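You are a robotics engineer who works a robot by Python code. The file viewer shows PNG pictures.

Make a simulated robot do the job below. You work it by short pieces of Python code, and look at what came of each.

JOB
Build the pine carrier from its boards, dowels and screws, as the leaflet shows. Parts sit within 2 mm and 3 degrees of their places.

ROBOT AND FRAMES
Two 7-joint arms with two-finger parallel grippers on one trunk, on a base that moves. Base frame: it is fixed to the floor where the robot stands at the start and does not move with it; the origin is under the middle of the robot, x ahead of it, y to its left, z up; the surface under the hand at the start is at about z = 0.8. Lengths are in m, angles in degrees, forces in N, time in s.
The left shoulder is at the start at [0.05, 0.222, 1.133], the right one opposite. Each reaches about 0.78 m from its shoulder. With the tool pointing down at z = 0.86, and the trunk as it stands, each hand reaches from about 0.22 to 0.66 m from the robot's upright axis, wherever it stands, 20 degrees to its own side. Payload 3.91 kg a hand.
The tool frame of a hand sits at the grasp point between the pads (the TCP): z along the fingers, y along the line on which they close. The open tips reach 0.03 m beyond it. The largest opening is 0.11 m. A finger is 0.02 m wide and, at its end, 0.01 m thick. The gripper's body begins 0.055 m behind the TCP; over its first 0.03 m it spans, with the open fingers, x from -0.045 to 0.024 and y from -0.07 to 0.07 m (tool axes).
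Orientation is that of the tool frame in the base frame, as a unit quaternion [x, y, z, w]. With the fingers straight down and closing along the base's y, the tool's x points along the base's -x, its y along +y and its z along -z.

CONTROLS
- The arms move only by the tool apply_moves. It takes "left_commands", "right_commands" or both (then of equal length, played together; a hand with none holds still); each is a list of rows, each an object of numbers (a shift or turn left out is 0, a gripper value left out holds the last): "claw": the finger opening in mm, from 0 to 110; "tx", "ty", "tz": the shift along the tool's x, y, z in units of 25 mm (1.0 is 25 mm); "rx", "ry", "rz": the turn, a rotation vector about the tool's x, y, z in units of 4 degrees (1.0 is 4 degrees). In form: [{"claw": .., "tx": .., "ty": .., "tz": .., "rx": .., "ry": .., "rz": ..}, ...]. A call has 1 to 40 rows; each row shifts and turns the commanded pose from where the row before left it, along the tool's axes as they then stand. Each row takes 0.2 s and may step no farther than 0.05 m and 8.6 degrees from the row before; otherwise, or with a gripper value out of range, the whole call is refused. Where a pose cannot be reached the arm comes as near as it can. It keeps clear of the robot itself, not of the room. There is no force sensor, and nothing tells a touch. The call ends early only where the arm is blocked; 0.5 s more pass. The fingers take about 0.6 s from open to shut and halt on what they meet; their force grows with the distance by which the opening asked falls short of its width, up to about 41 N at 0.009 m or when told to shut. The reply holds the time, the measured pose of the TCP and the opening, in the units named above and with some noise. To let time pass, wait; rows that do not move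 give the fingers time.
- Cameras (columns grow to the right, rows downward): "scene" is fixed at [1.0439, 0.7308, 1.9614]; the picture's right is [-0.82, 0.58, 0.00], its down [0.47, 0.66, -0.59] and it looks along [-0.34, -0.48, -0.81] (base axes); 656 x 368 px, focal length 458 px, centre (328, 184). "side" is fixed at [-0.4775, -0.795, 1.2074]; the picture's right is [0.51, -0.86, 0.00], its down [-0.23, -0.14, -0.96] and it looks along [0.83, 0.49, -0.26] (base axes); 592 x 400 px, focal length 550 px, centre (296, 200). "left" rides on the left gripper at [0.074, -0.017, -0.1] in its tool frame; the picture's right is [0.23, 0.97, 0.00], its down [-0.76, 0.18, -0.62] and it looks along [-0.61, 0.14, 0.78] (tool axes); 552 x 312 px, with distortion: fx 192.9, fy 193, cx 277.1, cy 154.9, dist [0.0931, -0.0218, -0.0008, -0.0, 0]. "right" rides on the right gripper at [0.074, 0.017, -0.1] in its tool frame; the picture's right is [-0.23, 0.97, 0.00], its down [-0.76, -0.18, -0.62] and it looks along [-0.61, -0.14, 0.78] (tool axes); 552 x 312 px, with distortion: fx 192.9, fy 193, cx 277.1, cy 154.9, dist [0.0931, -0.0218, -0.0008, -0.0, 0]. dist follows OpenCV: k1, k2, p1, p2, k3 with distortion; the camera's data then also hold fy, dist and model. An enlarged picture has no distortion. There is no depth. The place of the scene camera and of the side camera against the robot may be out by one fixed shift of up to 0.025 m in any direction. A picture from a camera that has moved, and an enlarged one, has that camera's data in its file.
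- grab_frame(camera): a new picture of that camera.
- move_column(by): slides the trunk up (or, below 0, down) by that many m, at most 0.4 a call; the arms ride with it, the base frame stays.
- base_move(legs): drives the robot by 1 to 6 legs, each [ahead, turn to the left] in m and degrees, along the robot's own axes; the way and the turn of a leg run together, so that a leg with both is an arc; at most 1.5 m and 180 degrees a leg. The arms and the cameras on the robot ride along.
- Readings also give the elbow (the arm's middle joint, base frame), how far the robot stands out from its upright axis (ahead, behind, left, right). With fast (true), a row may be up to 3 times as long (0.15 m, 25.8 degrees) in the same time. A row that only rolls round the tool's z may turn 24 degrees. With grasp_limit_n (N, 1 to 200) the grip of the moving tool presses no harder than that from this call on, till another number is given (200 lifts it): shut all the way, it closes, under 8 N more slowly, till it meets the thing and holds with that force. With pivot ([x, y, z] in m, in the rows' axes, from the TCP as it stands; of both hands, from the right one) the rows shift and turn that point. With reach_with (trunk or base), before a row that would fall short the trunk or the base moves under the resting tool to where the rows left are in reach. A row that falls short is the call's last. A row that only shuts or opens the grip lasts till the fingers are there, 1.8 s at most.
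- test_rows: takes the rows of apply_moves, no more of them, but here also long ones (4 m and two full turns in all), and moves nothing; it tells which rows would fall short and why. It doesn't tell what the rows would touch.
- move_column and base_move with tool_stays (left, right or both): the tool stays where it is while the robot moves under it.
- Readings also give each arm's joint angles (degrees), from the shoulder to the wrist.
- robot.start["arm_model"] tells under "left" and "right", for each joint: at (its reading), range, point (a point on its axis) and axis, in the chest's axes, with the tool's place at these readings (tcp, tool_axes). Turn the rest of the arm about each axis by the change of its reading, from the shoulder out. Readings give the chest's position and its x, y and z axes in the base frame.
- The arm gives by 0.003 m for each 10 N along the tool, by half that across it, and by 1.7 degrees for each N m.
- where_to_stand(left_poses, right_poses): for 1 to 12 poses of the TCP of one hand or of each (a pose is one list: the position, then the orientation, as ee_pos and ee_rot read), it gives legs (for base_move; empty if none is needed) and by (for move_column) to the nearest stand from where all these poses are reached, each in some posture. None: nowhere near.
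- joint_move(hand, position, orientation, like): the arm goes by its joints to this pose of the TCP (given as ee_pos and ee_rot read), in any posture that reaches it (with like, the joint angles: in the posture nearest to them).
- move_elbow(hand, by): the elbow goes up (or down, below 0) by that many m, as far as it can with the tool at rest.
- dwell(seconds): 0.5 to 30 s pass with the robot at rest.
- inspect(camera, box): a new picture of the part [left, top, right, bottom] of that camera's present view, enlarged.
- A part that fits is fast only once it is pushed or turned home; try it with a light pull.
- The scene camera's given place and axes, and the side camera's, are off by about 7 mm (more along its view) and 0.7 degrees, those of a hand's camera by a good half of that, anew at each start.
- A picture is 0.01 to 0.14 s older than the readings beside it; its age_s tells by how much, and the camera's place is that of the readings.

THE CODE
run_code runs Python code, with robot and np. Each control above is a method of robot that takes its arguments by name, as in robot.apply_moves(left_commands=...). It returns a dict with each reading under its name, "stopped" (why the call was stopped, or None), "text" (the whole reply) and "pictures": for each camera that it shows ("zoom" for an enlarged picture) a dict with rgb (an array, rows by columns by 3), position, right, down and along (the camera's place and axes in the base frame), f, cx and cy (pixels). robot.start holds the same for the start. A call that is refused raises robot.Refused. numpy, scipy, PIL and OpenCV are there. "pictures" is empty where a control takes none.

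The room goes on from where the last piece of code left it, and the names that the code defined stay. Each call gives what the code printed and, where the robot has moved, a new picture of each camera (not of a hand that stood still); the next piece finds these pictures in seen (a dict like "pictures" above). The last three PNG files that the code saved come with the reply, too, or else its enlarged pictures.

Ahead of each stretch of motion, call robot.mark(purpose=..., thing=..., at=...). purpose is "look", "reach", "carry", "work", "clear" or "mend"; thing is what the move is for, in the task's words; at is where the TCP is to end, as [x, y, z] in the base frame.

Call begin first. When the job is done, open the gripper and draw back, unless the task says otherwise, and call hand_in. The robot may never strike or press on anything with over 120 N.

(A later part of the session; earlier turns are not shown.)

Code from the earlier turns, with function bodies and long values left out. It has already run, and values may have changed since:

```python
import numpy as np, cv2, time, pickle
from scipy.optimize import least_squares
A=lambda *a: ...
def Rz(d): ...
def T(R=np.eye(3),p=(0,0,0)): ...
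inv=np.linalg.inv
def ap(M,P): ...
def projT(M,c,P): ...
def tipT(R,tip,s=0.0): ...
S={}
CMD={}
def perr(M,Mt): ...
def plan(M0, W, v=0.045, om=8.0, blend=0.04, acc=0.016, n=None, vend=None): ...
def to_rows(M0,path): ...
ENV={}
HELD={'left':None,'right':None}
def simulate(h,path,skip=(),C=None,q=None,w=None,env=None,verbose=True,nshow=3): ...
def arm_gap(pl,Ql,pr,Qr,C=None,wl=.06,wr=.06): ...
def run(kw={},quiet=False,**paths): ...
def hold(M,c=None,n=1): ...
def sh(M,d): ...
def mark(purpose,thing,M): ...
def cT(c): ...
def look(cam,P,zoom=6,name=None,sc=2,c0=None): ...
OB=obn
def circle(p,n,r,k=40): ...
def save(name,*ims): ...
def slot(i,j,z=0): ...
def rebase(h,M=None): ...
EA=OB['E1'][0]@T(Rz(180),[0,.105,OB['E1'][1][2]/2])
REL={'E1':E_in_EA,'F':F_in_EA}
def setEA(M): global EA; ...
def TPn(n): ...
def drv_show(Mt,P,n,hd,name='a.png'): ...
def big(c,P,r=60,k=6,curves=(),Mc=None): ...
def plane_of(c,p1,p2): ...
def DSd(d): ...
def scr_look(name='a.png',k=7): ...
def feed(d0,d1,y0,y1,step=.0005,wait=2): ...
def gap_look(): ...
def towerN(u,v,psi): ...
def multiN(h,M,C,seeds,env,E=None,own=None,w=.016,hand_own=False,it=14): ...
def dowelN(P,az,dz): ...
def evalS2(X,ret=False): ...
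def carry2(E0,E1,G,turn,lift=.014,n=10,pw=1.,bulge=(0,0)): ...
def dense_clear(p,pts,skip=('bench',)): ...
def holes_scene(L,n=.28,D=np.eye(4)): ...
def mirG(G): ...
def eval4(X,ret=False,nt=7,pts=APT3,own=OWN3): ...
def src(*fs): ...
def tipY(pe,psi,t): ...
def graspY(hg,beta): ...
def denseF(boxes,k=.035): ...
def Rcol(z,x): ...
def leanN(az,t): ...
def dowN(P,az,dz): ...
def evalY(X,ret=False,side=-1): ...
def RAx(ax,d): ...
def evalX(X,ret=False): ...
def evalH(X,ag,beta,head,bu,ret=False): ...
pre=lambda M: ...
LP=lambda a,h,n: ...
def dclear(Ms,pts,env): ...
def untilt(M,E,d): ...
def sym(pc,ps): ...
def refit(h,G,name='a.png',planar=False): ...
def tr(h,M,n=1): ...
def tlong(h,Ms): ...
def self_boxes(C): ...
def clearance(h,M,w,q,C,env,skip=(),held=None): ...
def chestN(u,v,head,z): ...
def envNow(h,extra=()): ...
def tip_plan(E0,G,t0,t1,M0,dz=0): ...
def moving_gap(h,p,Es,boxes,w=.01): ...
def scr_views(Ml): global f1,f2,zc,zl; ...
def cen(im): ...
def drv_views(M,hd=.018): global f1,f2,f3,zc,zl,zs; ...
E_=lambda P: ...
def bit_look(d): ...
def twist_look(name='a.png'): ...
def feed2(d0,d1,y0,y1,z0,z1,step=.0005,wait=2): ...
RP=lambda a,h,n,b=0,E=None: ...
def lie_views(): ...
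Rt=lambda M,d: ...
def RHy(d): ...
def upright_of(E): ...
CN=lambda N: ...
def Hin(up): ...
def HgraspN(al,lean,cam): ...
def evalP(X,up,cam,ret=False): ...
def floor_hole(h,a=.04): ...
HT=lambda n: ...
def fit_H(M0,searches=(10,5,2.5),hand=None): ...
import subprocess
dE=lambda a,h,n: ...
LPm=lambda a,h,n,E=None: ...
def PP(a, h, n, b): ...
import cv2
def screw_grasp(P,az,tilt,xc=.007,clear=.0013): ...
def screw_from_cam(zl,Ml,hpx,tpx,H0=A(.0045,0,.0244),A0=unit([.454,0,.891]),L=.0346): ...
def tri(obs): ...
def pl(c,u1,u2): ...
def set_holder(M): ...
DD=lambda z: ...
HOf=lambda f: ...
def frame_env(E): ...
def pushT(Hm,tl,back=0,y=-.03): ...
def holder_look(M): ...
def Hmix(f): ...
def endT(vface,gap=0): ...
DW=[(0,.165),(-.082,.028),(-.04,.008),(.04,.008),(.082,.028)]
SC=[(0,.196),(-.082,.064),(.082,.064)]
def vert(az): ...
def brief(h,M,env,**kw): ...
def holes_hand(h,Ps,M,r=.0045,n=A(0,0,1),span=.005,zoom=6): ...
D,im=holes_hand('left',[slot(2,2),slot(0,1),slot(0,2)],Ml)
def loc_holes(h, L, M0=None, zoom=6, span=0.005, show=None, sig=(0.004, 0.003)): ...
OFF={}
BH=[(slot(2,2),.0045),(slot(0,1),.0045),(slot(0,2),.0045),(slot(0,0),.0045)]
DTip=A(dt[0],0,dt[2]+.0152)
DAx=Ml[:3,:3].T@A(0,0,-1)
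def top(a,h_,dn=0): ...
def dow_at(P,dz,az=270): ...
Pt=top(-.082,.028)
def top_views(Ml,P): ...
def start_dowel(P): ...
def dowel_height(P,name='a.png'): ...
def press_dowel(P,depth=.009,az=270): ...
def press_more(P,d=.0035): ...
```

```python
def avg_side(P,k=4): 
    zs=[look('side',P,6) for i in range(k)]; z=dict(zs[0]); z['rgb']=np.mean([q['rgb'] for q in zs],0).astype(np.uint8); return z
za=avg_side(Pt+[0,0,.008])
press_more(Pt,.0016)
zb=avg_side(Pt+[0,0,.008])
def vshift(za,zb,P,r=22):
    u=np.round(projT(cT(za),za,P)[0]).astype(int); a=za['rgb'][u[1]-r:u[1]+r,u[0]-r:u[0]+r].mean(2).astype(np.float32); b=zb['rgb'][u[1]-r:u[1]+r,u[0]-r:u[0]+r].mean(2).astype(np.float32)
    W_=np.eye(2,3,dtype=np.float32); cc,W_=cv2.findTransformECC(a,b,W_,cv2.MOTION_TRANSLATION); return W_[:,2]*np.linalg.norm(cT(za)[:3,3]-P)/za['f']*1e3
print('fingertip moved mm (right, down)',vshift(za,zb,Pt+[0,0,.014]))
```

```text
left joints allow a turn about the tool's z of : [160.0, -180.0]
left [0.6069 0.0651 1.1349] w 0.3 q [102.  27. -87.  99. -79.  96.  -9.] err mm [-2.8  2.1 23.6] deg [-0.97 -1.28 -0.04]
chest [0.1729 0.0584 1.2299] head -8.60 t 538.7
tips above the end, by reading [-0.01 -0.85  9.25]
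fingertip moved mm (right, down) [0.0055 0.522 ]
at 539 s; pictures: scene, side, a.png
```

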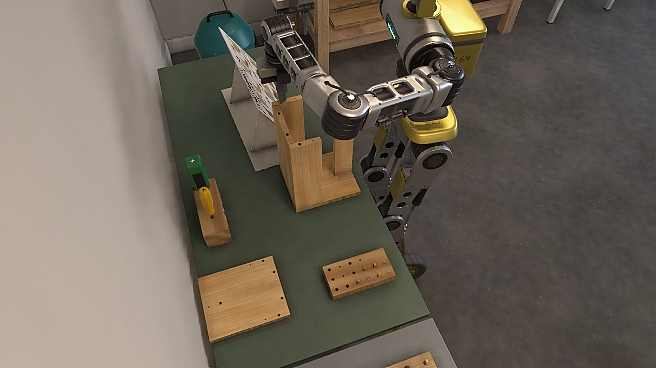

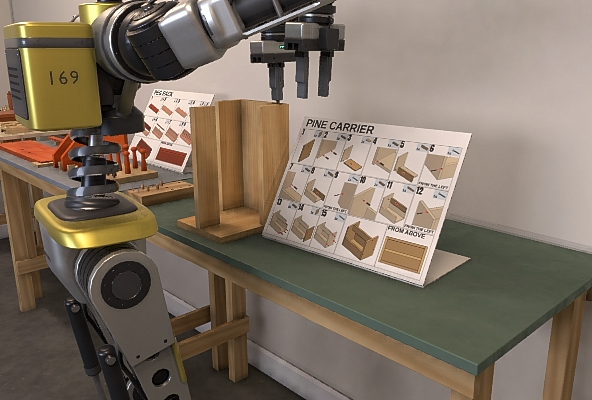

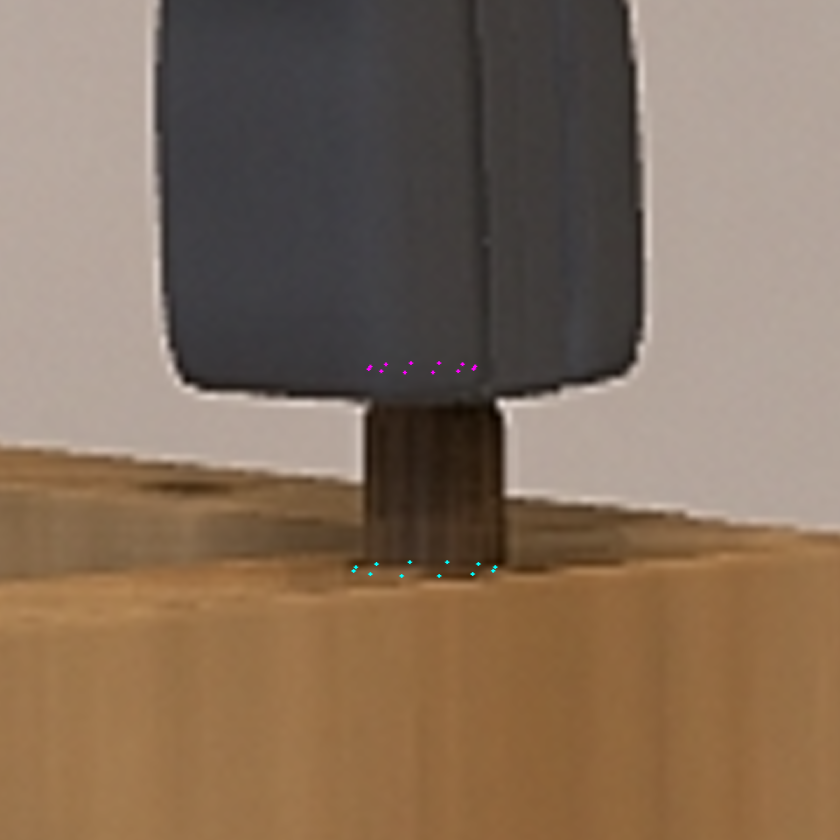

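```python
HELD['left']=None
def fetch_path(DS):
    GD=tipT(vert(270),DS+[0,0,.0013]); HD=sh(GD,[0,0,.026]); C0=CMD['left'].copy(); R=vert(270)
    W=[T(R,[C0[0,3],C0[1,3],1.155]),(T(R,[C0[0,3]*.6+GD[0,3]*.4,max(.28,C0[1,3]+.04),1.16]),13),T(R,[GD[0,3]+.005,.42,1.04]),sh(HD,[0,-.005,.03]),HD]
    return plan(C0,W,blend=.02,vend=.008),GD,HD
DS=slot(3,1); p,GD,HD=fetch_path(DS); Q,L=simulate('left',p[2:],nshow=4); print([(i,c,m[:3,3].round(3)) for i,(m,c) in enumerate(p) if c is not None])
t=robot.test_rows(left_commands=to_rows(CMD['left'],p))['text']; print(t); assert 'every' in t and L[0][0]>.005
mark('reach','dowel',GD); run(left=p)
zs=avg_side(Pt+[0,0,.005]); cv=[circle(Pt,[0,0,1],.004,12),circle(Pt+[0,0,.01],[0,0,1],.003,12)]; save('a.png',big(zs,Pt+[0,0,.005],40,10,cv)[0])
Ml=loc_holes('left',BH,sh(S['left'],[.001,-.003,0])); print('true-cmd',perr(Ml,HD))
```

```text
left 15 rows; ik err 0.0 mm; limit margin (10, 6, 4); q end [  80.   96. -112.  108.  -99.   60.  -68.] clear [(12, 'tip', 'pins', 14), (27, 'tip', 'block', 14), (32, 'tip', 'F', 0), (33, 'tip', 'S2', 2)]
[(1, 13, array([0.608, 0.074, 1.154]))]
every row is in reach
left joints allow a turn about the tool's z of : [100.0, -240.0]
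left [0.5213 0.4948 0.8868] w 13.0 q [  78.   97. -110.  107.  -99.   59.  -69.] err mm [-0.7  2.9 -1. ] deg [-0.25  0.05 -0.04]
chest [0.1768 0.0575 1.2323] head -8.60 t 542.5
loc left 4 holes; true-read [ 1.3  -3.4   0.19] res 0.1
true-cmd (array([ 0.6377, -0.5332, -0.8234]), array([-0.2539,  0.0428, -0.0066]))
at 542 s; pictures: scene, left, side, a.png
```

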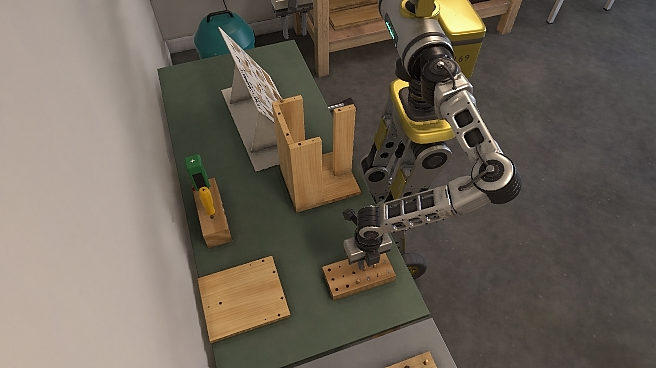

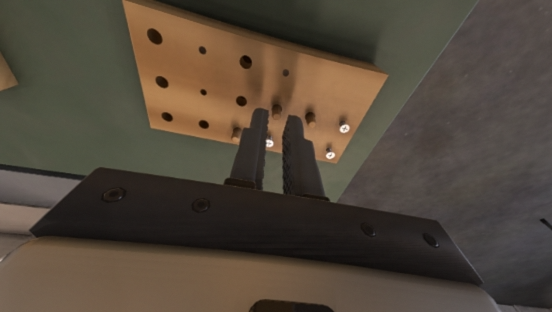

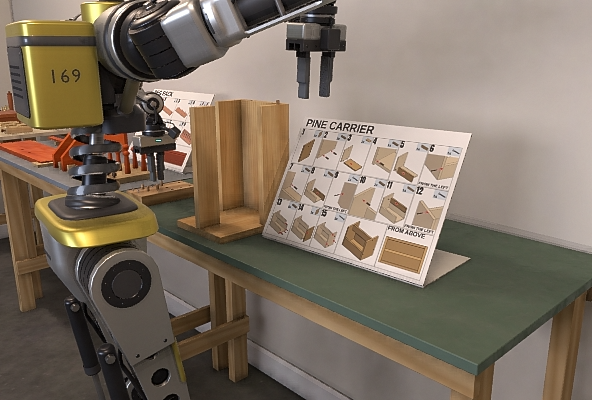

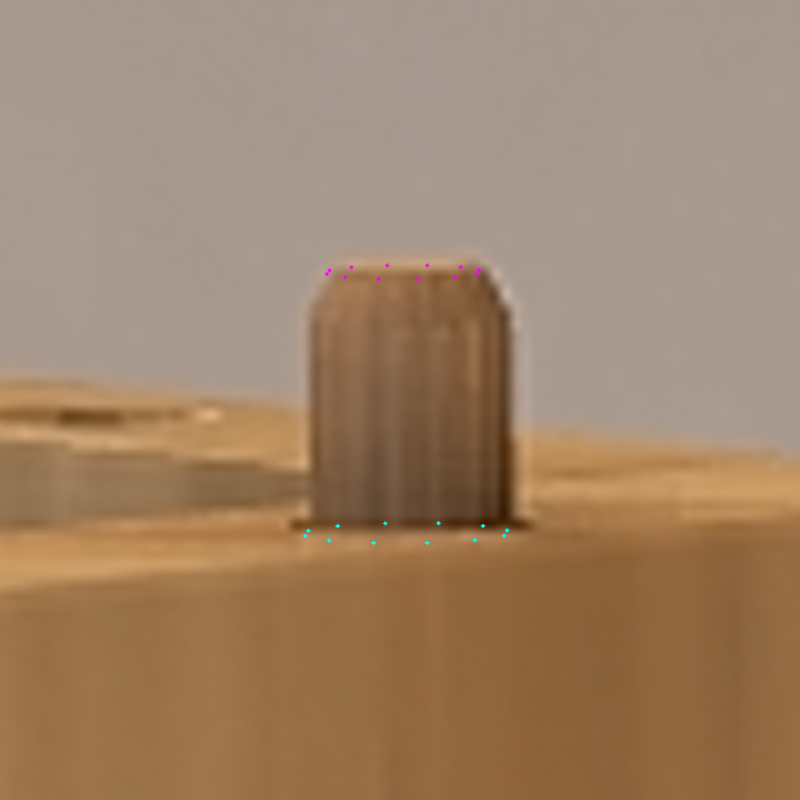

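```python
def pick_and_carry(DS,GD,Ml,Pt,holes):
    global DTip,DAx
    rebase('left',Ml); off=OFF['left'].copy(); run(left=plan(CMD['left'],[GD],acc=.007),quiet=True)
    Ml=loc_holes('left',BH,sh(S['left'],off)); dt=ap(inv(Ml),DS); print('dowel in tool',dt*1e3); assert abs(dt[1])<.0016 and abs(dt[0])<.003
    rebase('left',Ml); run(left=hold(Ml,0),quiet=True); assert .005<S['leftw']<.008
    DTip=A(dt[0],0,dt[2]+.0156); DAx=Ml[:3,:3].T@A(0,0,-1); HELD['left']=np.array([DTip]); T8=dow_at(Pt,.009); R=T8[:3,:3]
    W=[sh(Ml,[0,0,.04]),T(R,[Ml[0,3]*.6+T8[0,3]*.4,.41,1.08]),T(R,[Ml[0,3]*.2+T8[0,3]*.8,.285,1.178]),sh(T8,[0,.015,.022]),T8]
    p=plan(CMD['left'],W,blend=.022,vend=.008); Q,L=simulate('left',p[2:],nshow=3); g=arm_gap(p[2:],Q,[(S['right'],None)],[S['rightq']])
    t=robot.test_rows(left_commands=to_rows(CMD['left'],p))['text']; assert 'every' in t and L[0][0]>.005 and g[0]>.03,(t,g)
    mark('carry','dowel',dow_at(Pt,-.008)); run(left=p)
    Ml=loc_holes('left',holes,sh(S['left'],[.001,-.002,0]),show='b.png'); print('tip-hole',(ap(Ml,DTip)-Pt)*1e3); top_views(Ml,Pt); return Ml
def pinbox(P): return (T(p=P+[0,0,.005]),A(.008,.008,.01))
ENV['t0']=pinbox(Pt)
Pt=top(-.04,.008); Ml=pick_and_carry(DS,GD,Ml,Pt,[(Pt,.0041),(top(-.082,.064),.0014),(top(0,.165),.0041)])
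```

```text
left joints allow a turn about the tool's z of : [100.0, -240.0]
loc left 4 holes; true-read [ 1.36 -1.59  0.45] res 0.3
dowel in tool [ 0.1573 -1.3577 32.2402]
left joints allow a turn about the tool's z of : [100.0, -240.0]
left 15 rows; ik err 0.0 mm; limit margin (7, 6, 7); q end [101.  32. -84.  97. -79. 101. -15.] clear [(9, 'held', 'F', 14), (33, 'tip', 't0', 14), (34, 'held', 'S2', 9)]
left joints allow a turn about the tool's z of : [150.0, -190.0]
left [0.6262 0.1068 1.1532] w 6.4 q [104.  33. -87.  97. -77.  99. -16.] err mm [-2.6  2.   1. ] deg [-0.02  0.02 -0.04]
chest [0.1767 0.0575 1.2308] head -8.60 t 547.8
loc left 3 holes; true-read [ 1.01 -1.17  0.72] res 0.7
tip-hole [-1.5905  0.7291 10.6786]
at 548 s; pictures: scene, left, side, b.png, a.png
```

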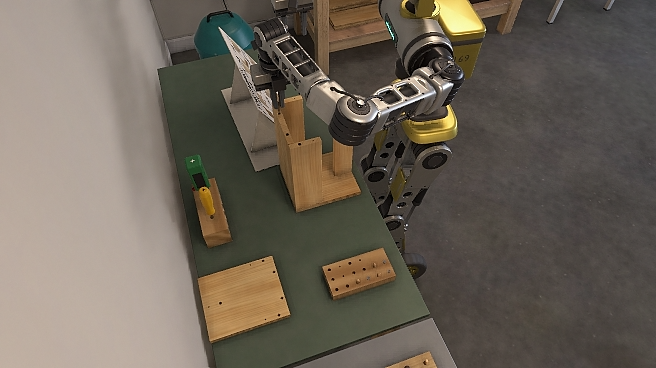

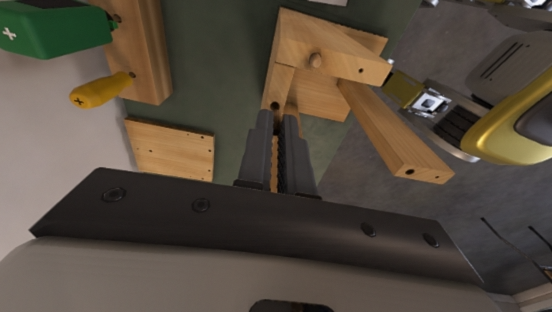

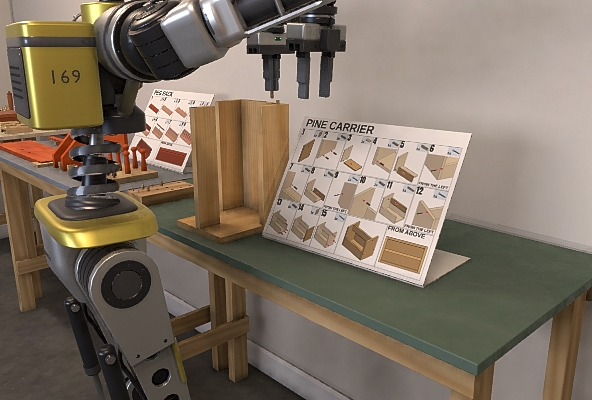

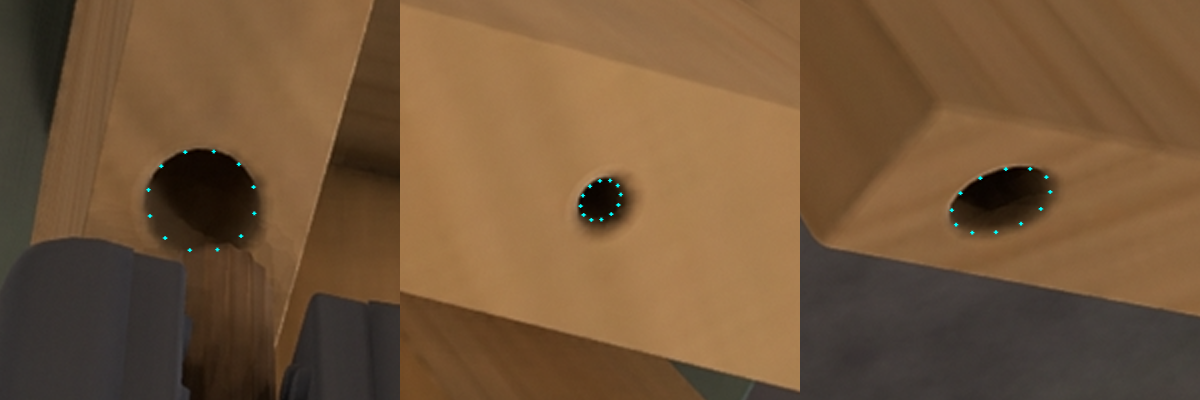

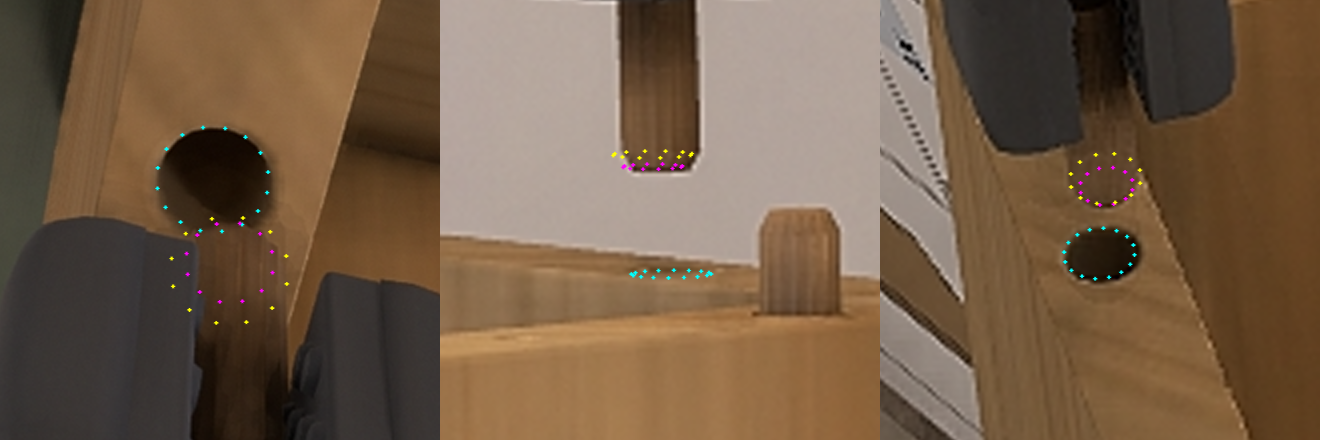

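```python
def press_dowel(P,depth=.0142,az=270):
    E_=sh(CMD['left'],[0,0,.0075]); Up=tipT(vert(az),P+[0,0,.0275]); Dn=tipT(vert(az),P+[.0012,0,-depth])
    run(left=hold(E_)+hold(E_,13),quiet=True); run(left=plan(E_,[Up],acc=.008)+hold(Up,0),quiet=True); mark('work','dowel',tipT(vert(az),P+[0,0,.01]))
    run(left=plan(Up,[Dn],v=.005,acc=.005,vend=.002)); Mt=sh(S['left'],OFF['left']); print('tips above the end, by reading',((ap(Mt,[0,0,.03])-P)*1e3).round(2)); dowel_height(P); HELD['left']=None
def seat(Ml,Pt):
    Ml=sh(Ml,[0,-.0002,-.0004]); rebase('left',Ml); OFF['left']=Ml[:3,3]-S['left'][:3,3]
    Mt=start_dowel(Pt); dep=(ap(Mt,DTip)-Pt)[2]
    if dep<-.004: press_dowel(Pt)
    else: top_views(Mt,Pt); print('NOT IN')
seat(Ml,Pt)
```

```text
left joints allow a turn about the tool's z of : [150.0, -190.0]
left [0.6287 0.106  1.1326] w 6.4 q [102.  33. -88.  98. -79.  96. -16.] err mm [-0.1  1.1  3.9] deg [-0.31 -0.18 -0.04]
chest [0.1766 0.0578 1.2307] head -8.60 t 549.9
tip-hole by reading [  1.06  -0.49 -10.32]
left joints allow a turn about the tool's z of : [150.0, -190.0]
left joints allow a turn about the tool's z of : [150.0, -190.0]
left joints allow a turn about the tool's z of : [150.0, -190.0]
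left [0.6302 0.1078 1.1348] w 0.0 q [101.  34. -88.  98. -80.  96. -16.] err mm [ 0.   2.9 23.6] deg [-0.58 -1.14 -0.13]
chest [0.1745 0.0586 1.232 ] head -8.59 t 554.1
tips above the end, by reading [2.84 1.23 9.73]
at 554 s; pictures: scene, left, side, a.png
```

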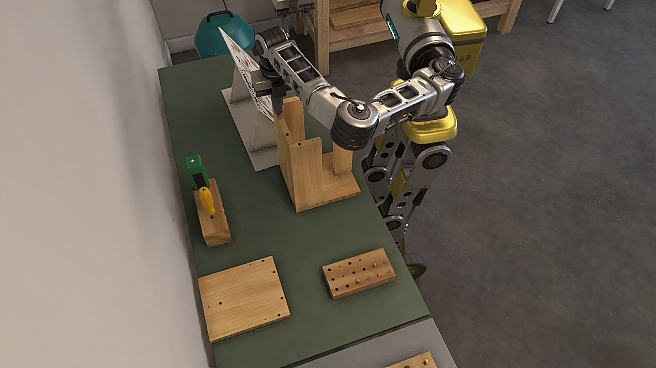

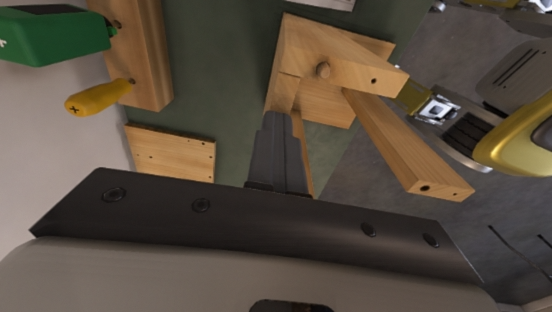

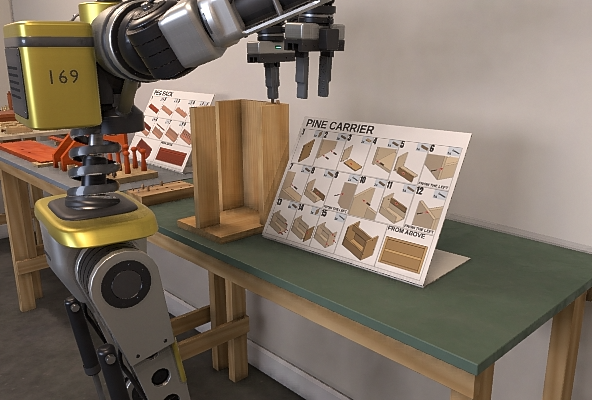

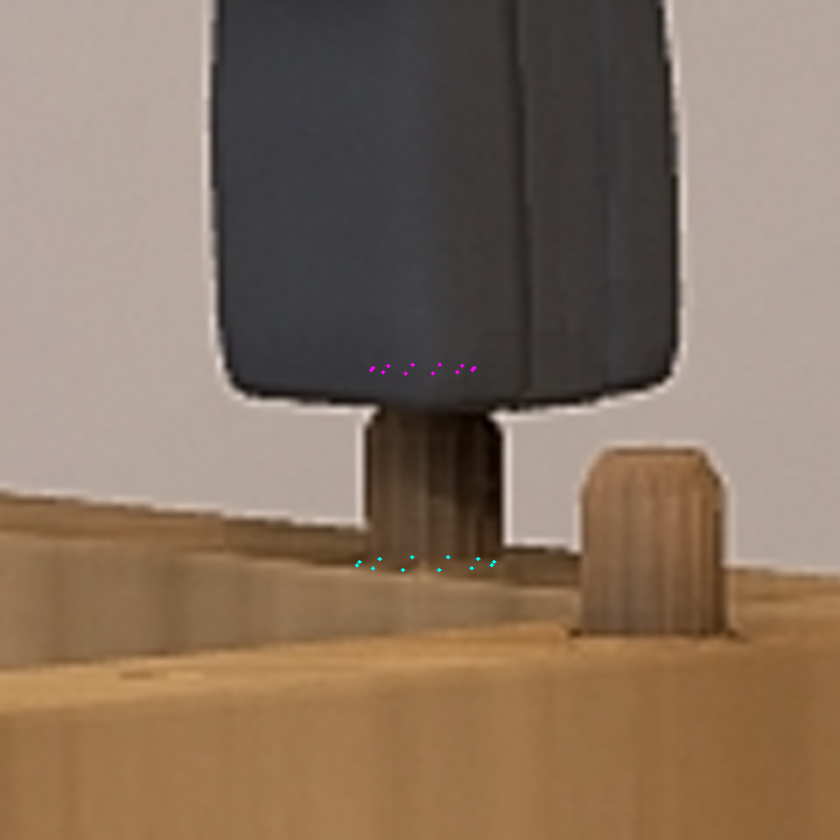

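```python
def fetch(DS):
    p,GD,HD=fetch_path(DS); Q,L=simulate('left',p[2:],nshow=3)
    t=robot.test_rows(left_commands=to_rows(CMD['left'],p))['text']; assert 'every' in t and L[0][0]>.005,t
    mark('reach','dowel',GD); run(left=p,quiet=True); Ml=loc_holes('left',BH,sh(S['left'],[.001,-.003,0])); return GD,Ml
ENV['t1']=pinbox(Pt); DS=slot(4,1); GD,Ml=fetch(DS)
Pt=top(.04,.008); Ml=pick_and_carry(DS,GD,Ml,Pt,[(Pt,.0041),(top(0,.165),.0041),(top(.082,.064),.0014)])
```

```text
left 15 rows; ik err 0.0 mm; limit margin (11, 6, 3); q end [  83.  102. -116.  113. -103.   59.  -67.] clear [(12, 'tip', 'pins', 14), (27, 'tip', 'block', 14), (31, 'tip', 'F', 0)]
left joints allow a turn about the tool's z of : [100.0, -240.0]
loc left 4 holes; true-read [ 1.24 -2.44  0.99] res 0.2
left joints allow a turn about the tool's z of : [100.0, -240.0]
loc left 4 holes; true-read [ 0.54 -1.79  0.01] res 0.3
dowel in tool [-0.2234  0.2343 30.9034]
left joints allow a turn about the tool's z of : [100.0, -240.0]
left 13 rows; ik err 0.0 mm; limit margin (7, 6, 7); q end [101.  46. -83. 103. -79. 103. -23.] clear [(9, 'held', 'F', 12), (32, 'held', 'S2', 10), (55, 'held', 'pins', 0)]
left joints allow a turn about the tool's z of : [150.0, -200.0]
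left [0.6259 0.1872 1.1521] w 6.2 q [104.  47. -87. 104. -78. 101. -23.] err mm [-3.6  2.8  1.2] deg [-0.01  0.02 -0.13]
chest [0.1761 0.0566 1.2338] head -8.60 t 562.9
loc left 3 holes; true-read [ 0.43 -2.18  0.89] res 0.5
tip-hole [-3.1393  0.648  11.0853]
at 563 s; pictures: scene, left, side, b.png, a.png
```

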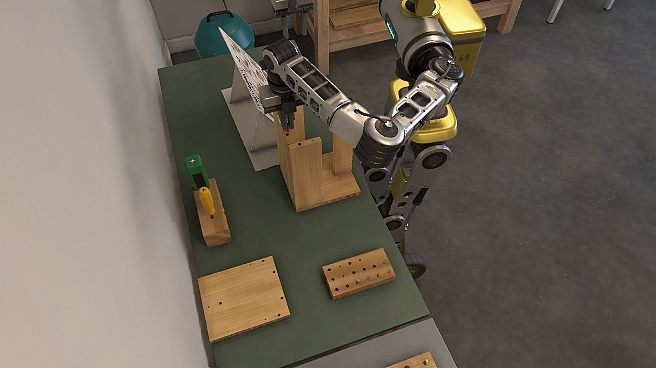

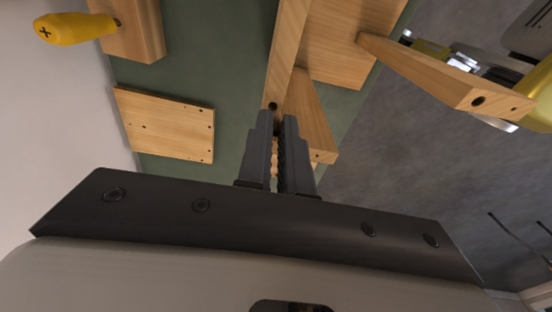

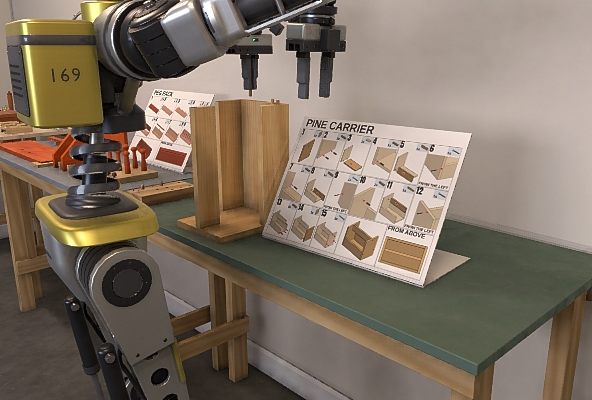

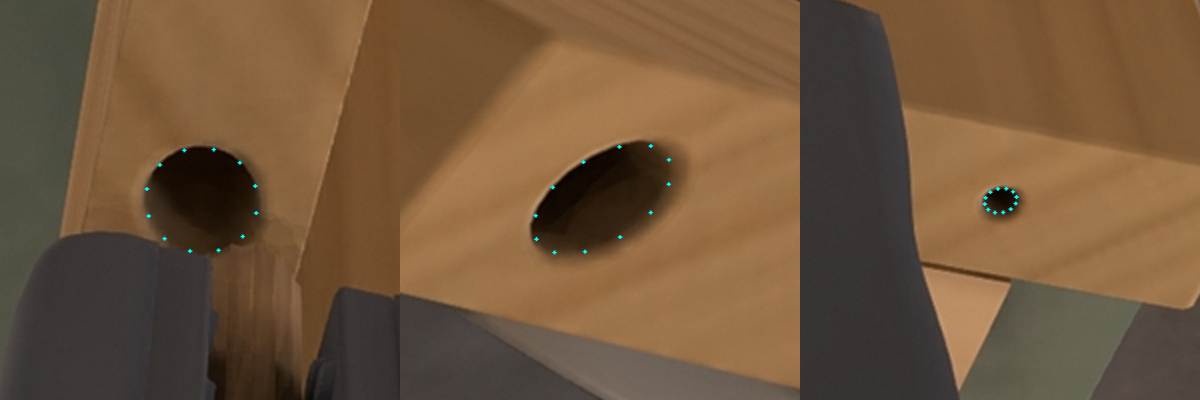

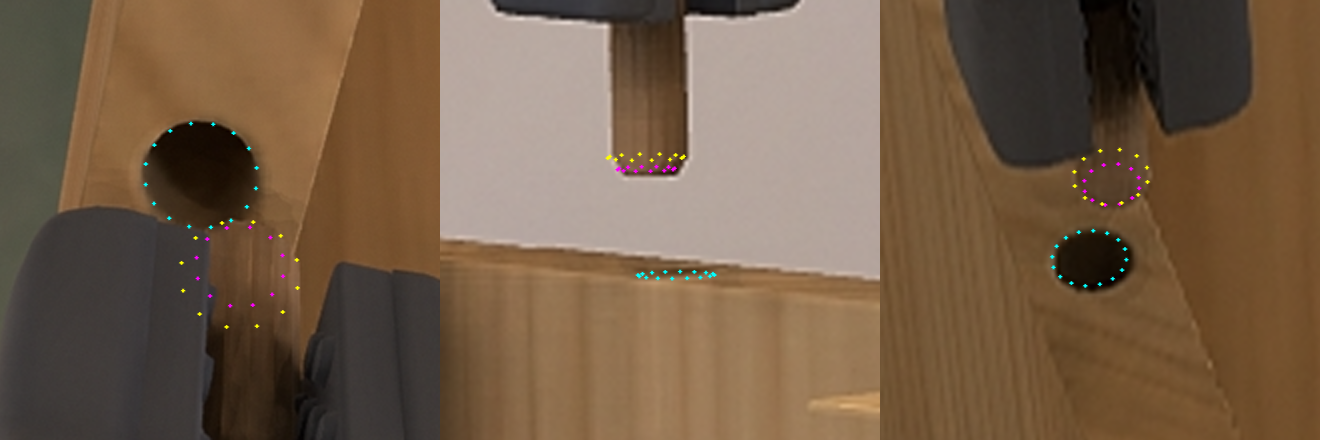

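```python
seat(sh(Ml,[.0005,0,0]),Pt)
```

```text
left joints allow a turn about the tool's z of : [150.0, -200.0]
left [0.6296 0.1866 1.1322] w 6.2 q [101.  47. -88. 104. -80.  98. -23.] err mm [0.1 2.2 4.8] deg [-0.12 -0.33 -0.13]
chest [0.176  0.0591 1.2336] head -8.59 t 564.8
tip-hole by reading [ 1.32 -0.28 -9.22]
left joints allow a turn about the tool's z of : [150.0, -200.0]
left joints allow a turn about the tool's z of : [150.0, -200.0]
left joints allow a turn about the tool's z of : [150.0, -200.0]
left [0.6296 0.1872 1.1341] w 0.0 q [101.  48. -87. 105. -81.  98. -24.] err mm [-1.   2.3 22.9] deg [-0.97 -1.28 -0.04]
chest [0.1735 0.0566 1.234 ] head -8.60 t 569.3
tips above the end, by reading [ 1.78 -0.54  9.2 ]
at 569 s; pictures: scene, right, left, side, a.png
```

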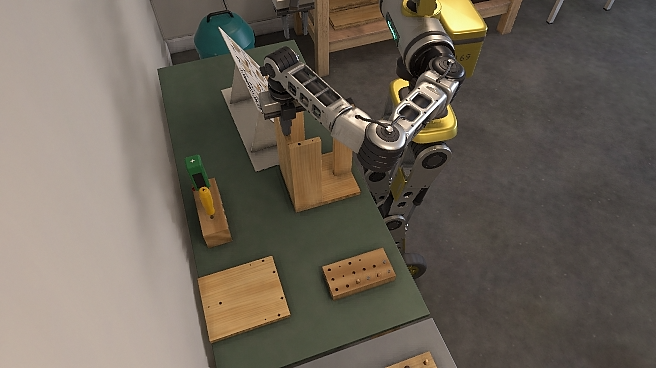

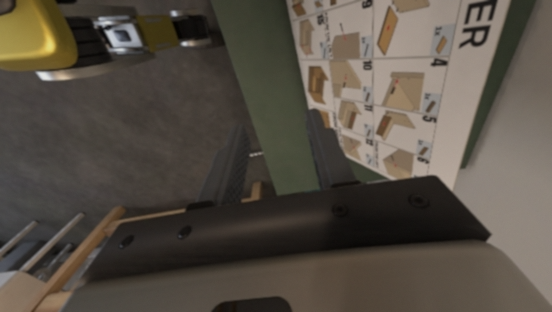

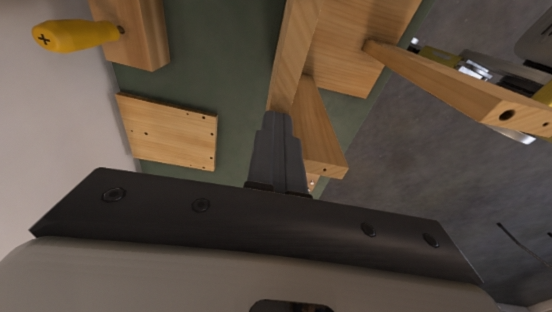

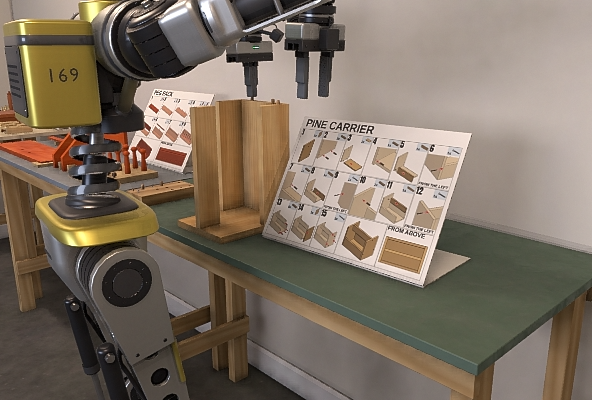

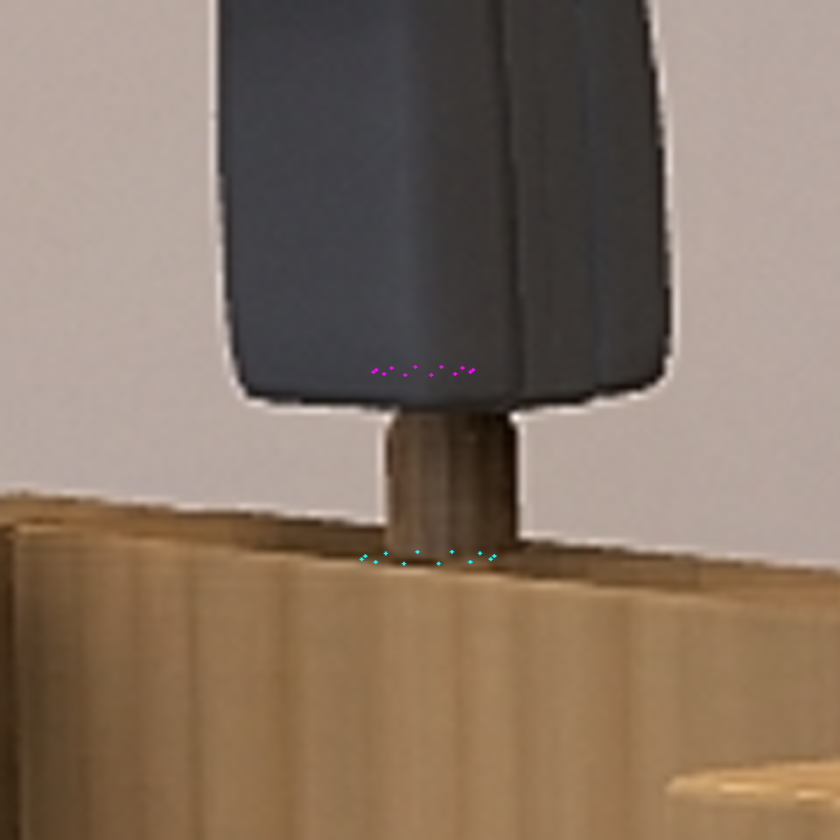

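```python
ENV['t2']=pinbox(Pt); DS=slot(2,0); GD,Ml=fetch(DS)
o=holes_scene([(0,.165,.004),(.082,.028,.004)]+[(a,h_,.0015) for a,h_ in SC],n=.28)
def dowel_row(L):
    ims=[]
    for a,h_ in L:
        P=top(a,h_); zs=avg_side(P+[0,0,.005],3); ims.append(big(zs,P+[0,0,.005],25,6,[circle(P,[0,0,1],.004,8),circle(P+[0,0,.01],[0,0,1],.003,8)])[0])
    save('c.png',np.hstack(ims))
dowel_row(DW[1:4])
```

```text
left 13 rows; ik err 0.0 mm; limit margin (11, 6, 1); q end [  79.   92. -110.   97.  -93.   59.  -76.] clear [(12, 'tip', 'pins', 12), (27, 'tip', 'block', 12), (32, 'tip', 'S2', 0)]
left joints allow a turn about the tool's z of : [90.0, -240.0]
  weak hole [0.612 0.462 0.831] 0.24
loc left 3 holes; true-read [ 0.97 -2.41 -0.22] res 0.3
(0, 0.165) [  0.54 164.46 280.  ] r 4.20 sc 0.82
(0.082, 0.028) [ 82.14  27.38 280.  ] r 4.15 sc 0.83
(0, 0.196) [  0.38 195.54 280.  ] r 1.35 sc 0.83
(-0.082, 0.064) [-82.1  63.7 280. ] r 1.45 sc 0.72
(0.082, 0.064) [ 82.14  63.42 280.  ] r 1.30 sc 0.83
at 573 s; pictures: scene, right, left, side, c.png
```

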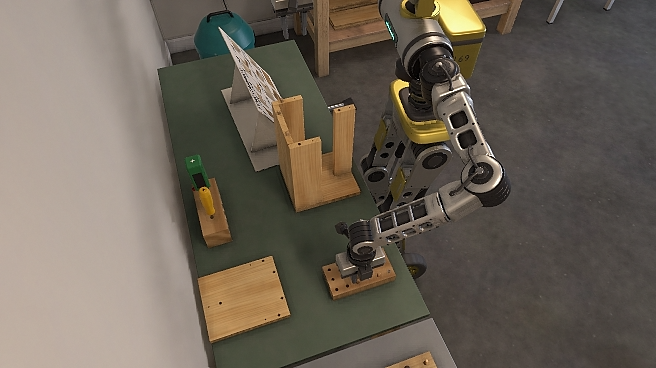

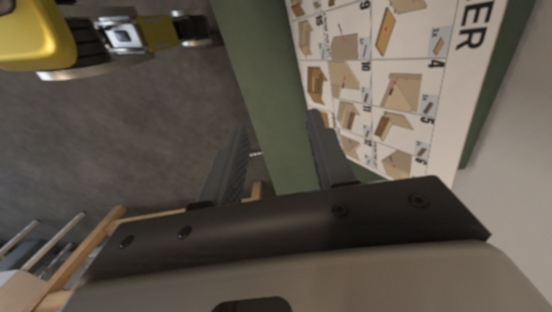

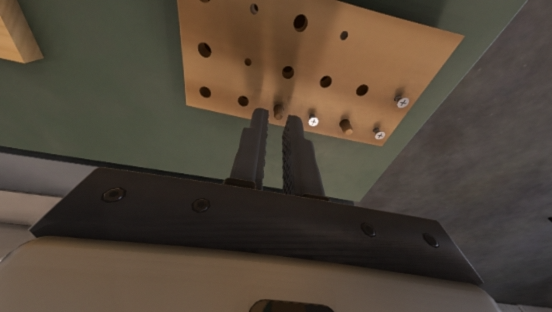

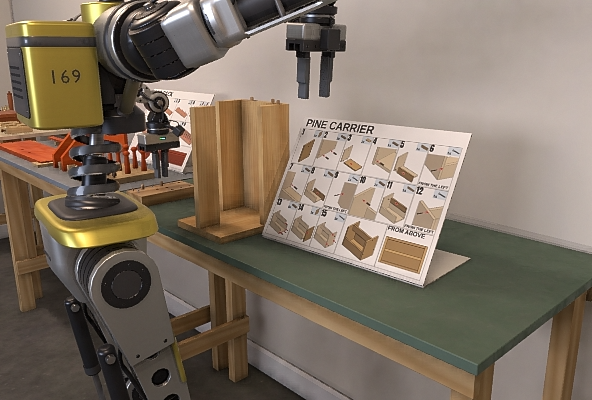

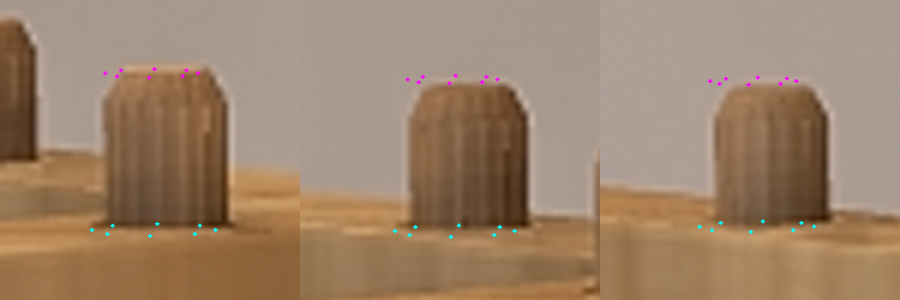

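```python
def EA_from_holes(L,n=.28,bias=A(.0003,0.0)):
    o=np.array(holes_scene(L,n=n))[:,:2]-bias; P=np.array([l[:2] for l in L])
    s=least_squares(lambda x:(P@Rz(x[2])[:2,:2].T+x[:2]-o).ravel()*1e3,[0,0,0]); x=s.x; print('frame shift',(x[:2]*1e3).round(2),'deg %.2f'%x[2],'res',np.abs(s.fun).max().round(2))
    setEA(EA@T(Rz(x[2]),[x[0],x[1],0])); ENV.update({k:OB[k] for k in REL})
EA_from_holes([(0,.165,.004),(.082,.028,.004)]+[(a,h_,.0015) for a,h_ in SC])
BH=[(slot(2,2),.0045),(slot(0,1),.0045),(slot(0,0),.0045),(slot(2,1),.0045),(slot(4,1),.0045)]
Pt=top(.082,.028); Ml=pick_and_carry(DS,GD,Ml,Pt,[(Pt,.0041),(top(0,.165),.0041),(top(.082,.064),.0014)])
```

```text
(0, 0.165) [  0.54 164.46 280.  ] r 4.20 sc 0.81
(0.082, 0.028) [ 82.14  27.38 280.  ] r 4.15 sc 0.83
(0, 0.196) [  0.38 195.54 280.  ] r 1.35 sc 0.83
(-0.082, 0.064) [-82.1  63.7 280. ] r 1.45 sc 0.72
(0.082, 0.064) [ 82.18  63.42 280.  ] r 1.30 sc 0.83
frame shift [-0.29 -0.46] deg -0.13 res 0.24
left joints allow a turn about the tool's z of : [90.0, -240.0]
loc left 5 holes; true-read [ 1.78 -1.98  0.09] res 0.4
dowel in tool [ 0.1361 -0.1817 31.3777]
left joints allow a turn about the tool's z of : [90.0, -240.0]
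left 12 rows; ik err 0.0 mm; limit margin (6, 6, 7); q end [ 99.  55. -80. 110. -79. 105. -24.] clear [(9, 'held', 'S2', 11), (18, 'held', 'F', 11), (32, 'tip', 't2', 11)]
left joints allow a turn about the tool's z of : [140.0, -200.0]
left [0.6105 0.2283 1.1494] w 6.2 q [ 99.  55. -79. 110. -79. 105. -25.] err mm [ 0.2  1.3 -2. ] deg [-0.01 -0.05 -0.13]
chest [0.1764 0.0579 1.2293] head -8.60 t 577.4
loc left 3 holes; true-read [-0.18 -1.92  1.63] res 0.9
tip-hole [ 0.0761 -0.6232  8.6438]
at 577 s; pictures: scene, left, side, b.png, a.png
```

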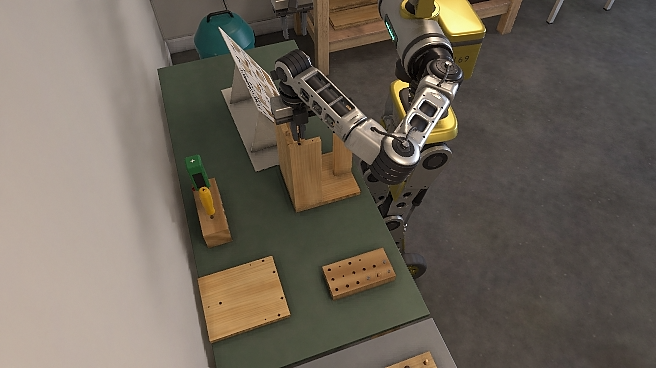

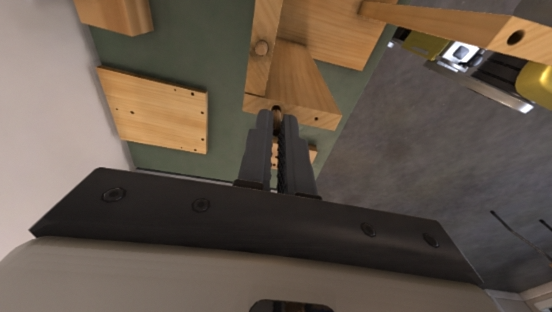

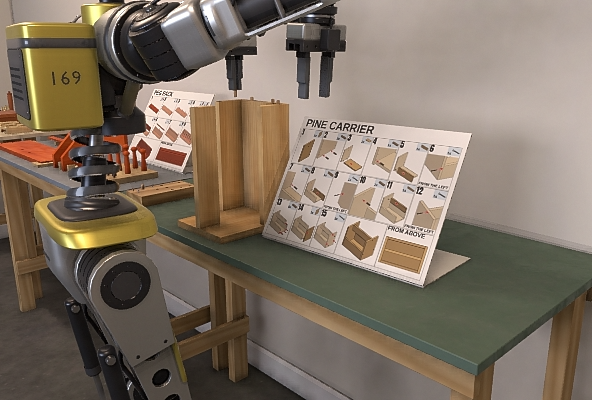

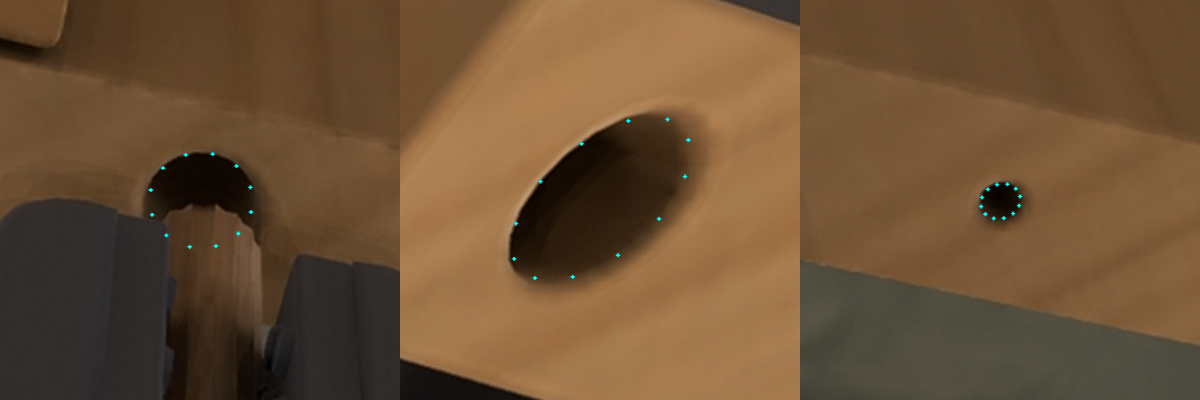

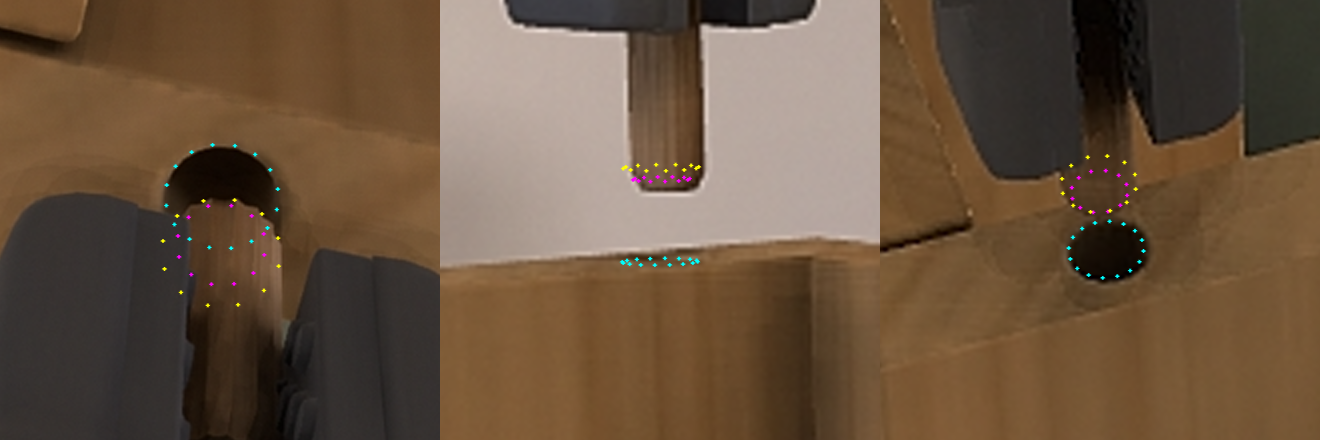

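```python
seat(sh(Ml,[0,.0006,-.0004]),Pt)
```

```text
left joints allow a turn about the tool's z of : [140.0, -200.0]
left [0.61   0.2285 1.1327] w 6.2 q [ 97.  56. -80. 111. -81. 103. -25.] err mm [-0.3  1.6  4.8] deg [-0.03  0.11  0.03]
chest [0.1747 0.0575 1.2287] head -8.60 t 579.1
tip-hole by reading [-0.56  0.06 -8.86]
left joints allow a turn about the tool's z of : [140.0, -200.0]
left joints allow a turn about the tool's z of : [140.0, -200.0]
left joints allow a turn about the tool's z of : [140.0, -200.0]
left [0.6089 0.2285 1.1351] w 0.0 q [ 97.  56. -81. 111. -81. 102. -25.] err mm [-2.7  1.8 23.9] deg [-0.35 -1.03  0.03]
chest [0.1721 0.0581 1.2297] head -8.59 t 583.7
tips above the end, by reading [-1.1   0.08 10.53]
at 584 s; pictures: scene, right, left, side, a.png
```

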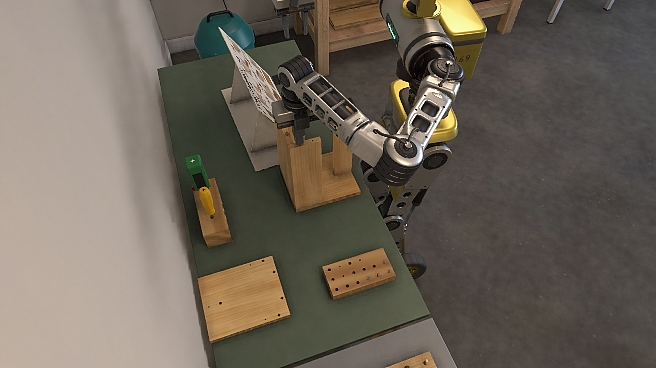

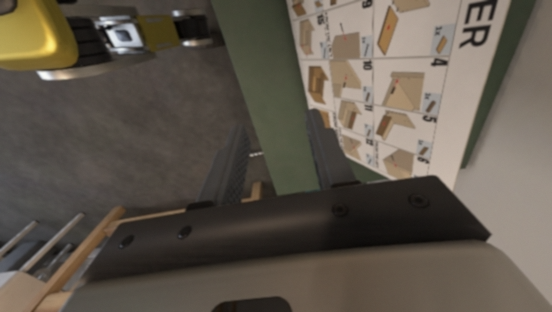

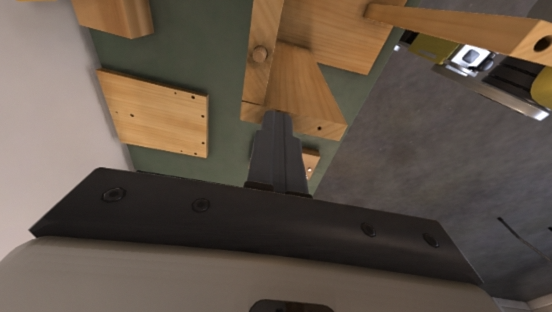

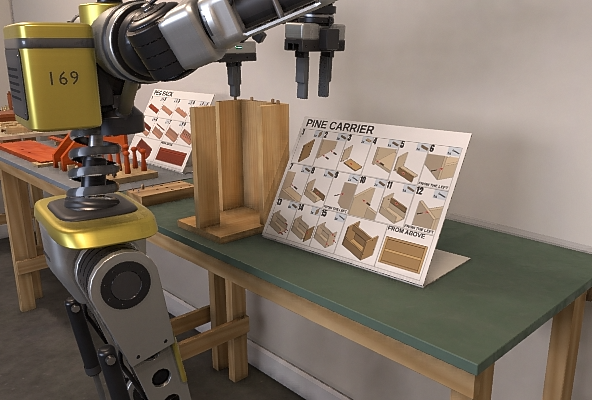

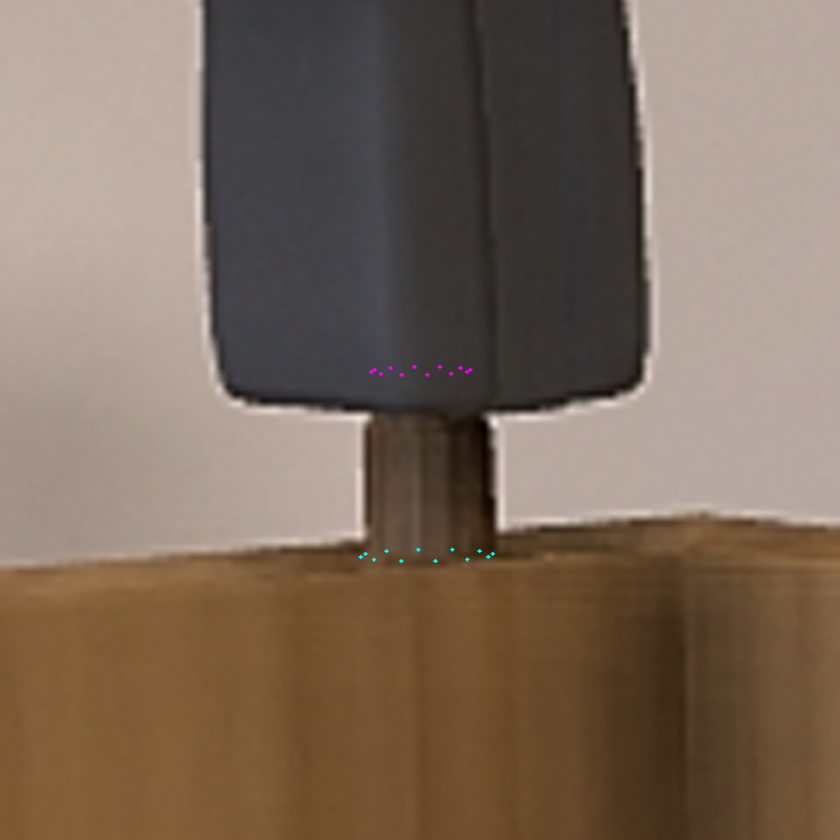

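```python
ENV['t3']=pinbox(Pt); DS=slot(4,0); GD,Ml=fetch(DS)
Pt=top(0,.165); T8=dow_at(Pt,.009); R=T8[:3,:3]
for um in (.49,.54,.58):
    W=[sh(GD,[0,0,.04]),T(R,[.5*(um+.49),.41,1.06]),T(R,[um,.285,1.172]),sh(T8,[0.004,.015,.02]),T8]; p=plan(CMD['left'],W,blend=.022,vend=.008); p+=plan(T8,[sh(T8,[0,0,-.025])])
    Q,L=simulate('left',p[1:],nshow=3); print(robot.test_rows(left_commands=to_rows(CMD['left'],p))['text'][:200])
```

```text
left 13 rows; ik err 0.0 mm; limit margin (8, 6, 0); q end [  77.  102. -110.  108.  -98.   58.  -74.] clear [(12, 'tip', 'pins', 12), (27, 'tip', 'block', 12), (37, 'tip', 't3', 0)]
left joints allow a turn about the tool's z of : [90.0, -240.0]
  weak hole [0.552 0.462 0.831] 0.19
loc left 4 holes; true-read [ 0.2  -1.82 -0.57] res 0.3
left 16 rows; ik err 0.0 mm; limit margin (6, 6, 7); q end [ 97.  44. -76. 135. -73.  99.  11.] clear [(1, 'tip', 'H', 15), (54, 'tip', 'pins', 0), (69, 'tip', 'block', 0)]
every row is in reach
left 17 rows; ik err 0.0 mm; limit margin (5, 6, 8); q end [ 99.  44. -78. 135. -73.  98.  11.] clear [(1, 'tip', 'H', 16), (50, 'tip', 'S2', 9), (52, 'tip', 'pins', 0)]
every row is in reach
left 17 rows; ik err 0.0 mm; limit margin (6, 6, 8); q end [ 99.  44. -79. 135. -73.  98.  11.] clear [(1, 'tip', 'H', 16), (46, 'tip', 'S2', 9), (52, 'tip', 't3', 8)]
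every row is in reach
at 587 s; pictures: scene, right, left, side, 1715_zoom.png, 1716_zoom.png, 1717_zoom.png
```

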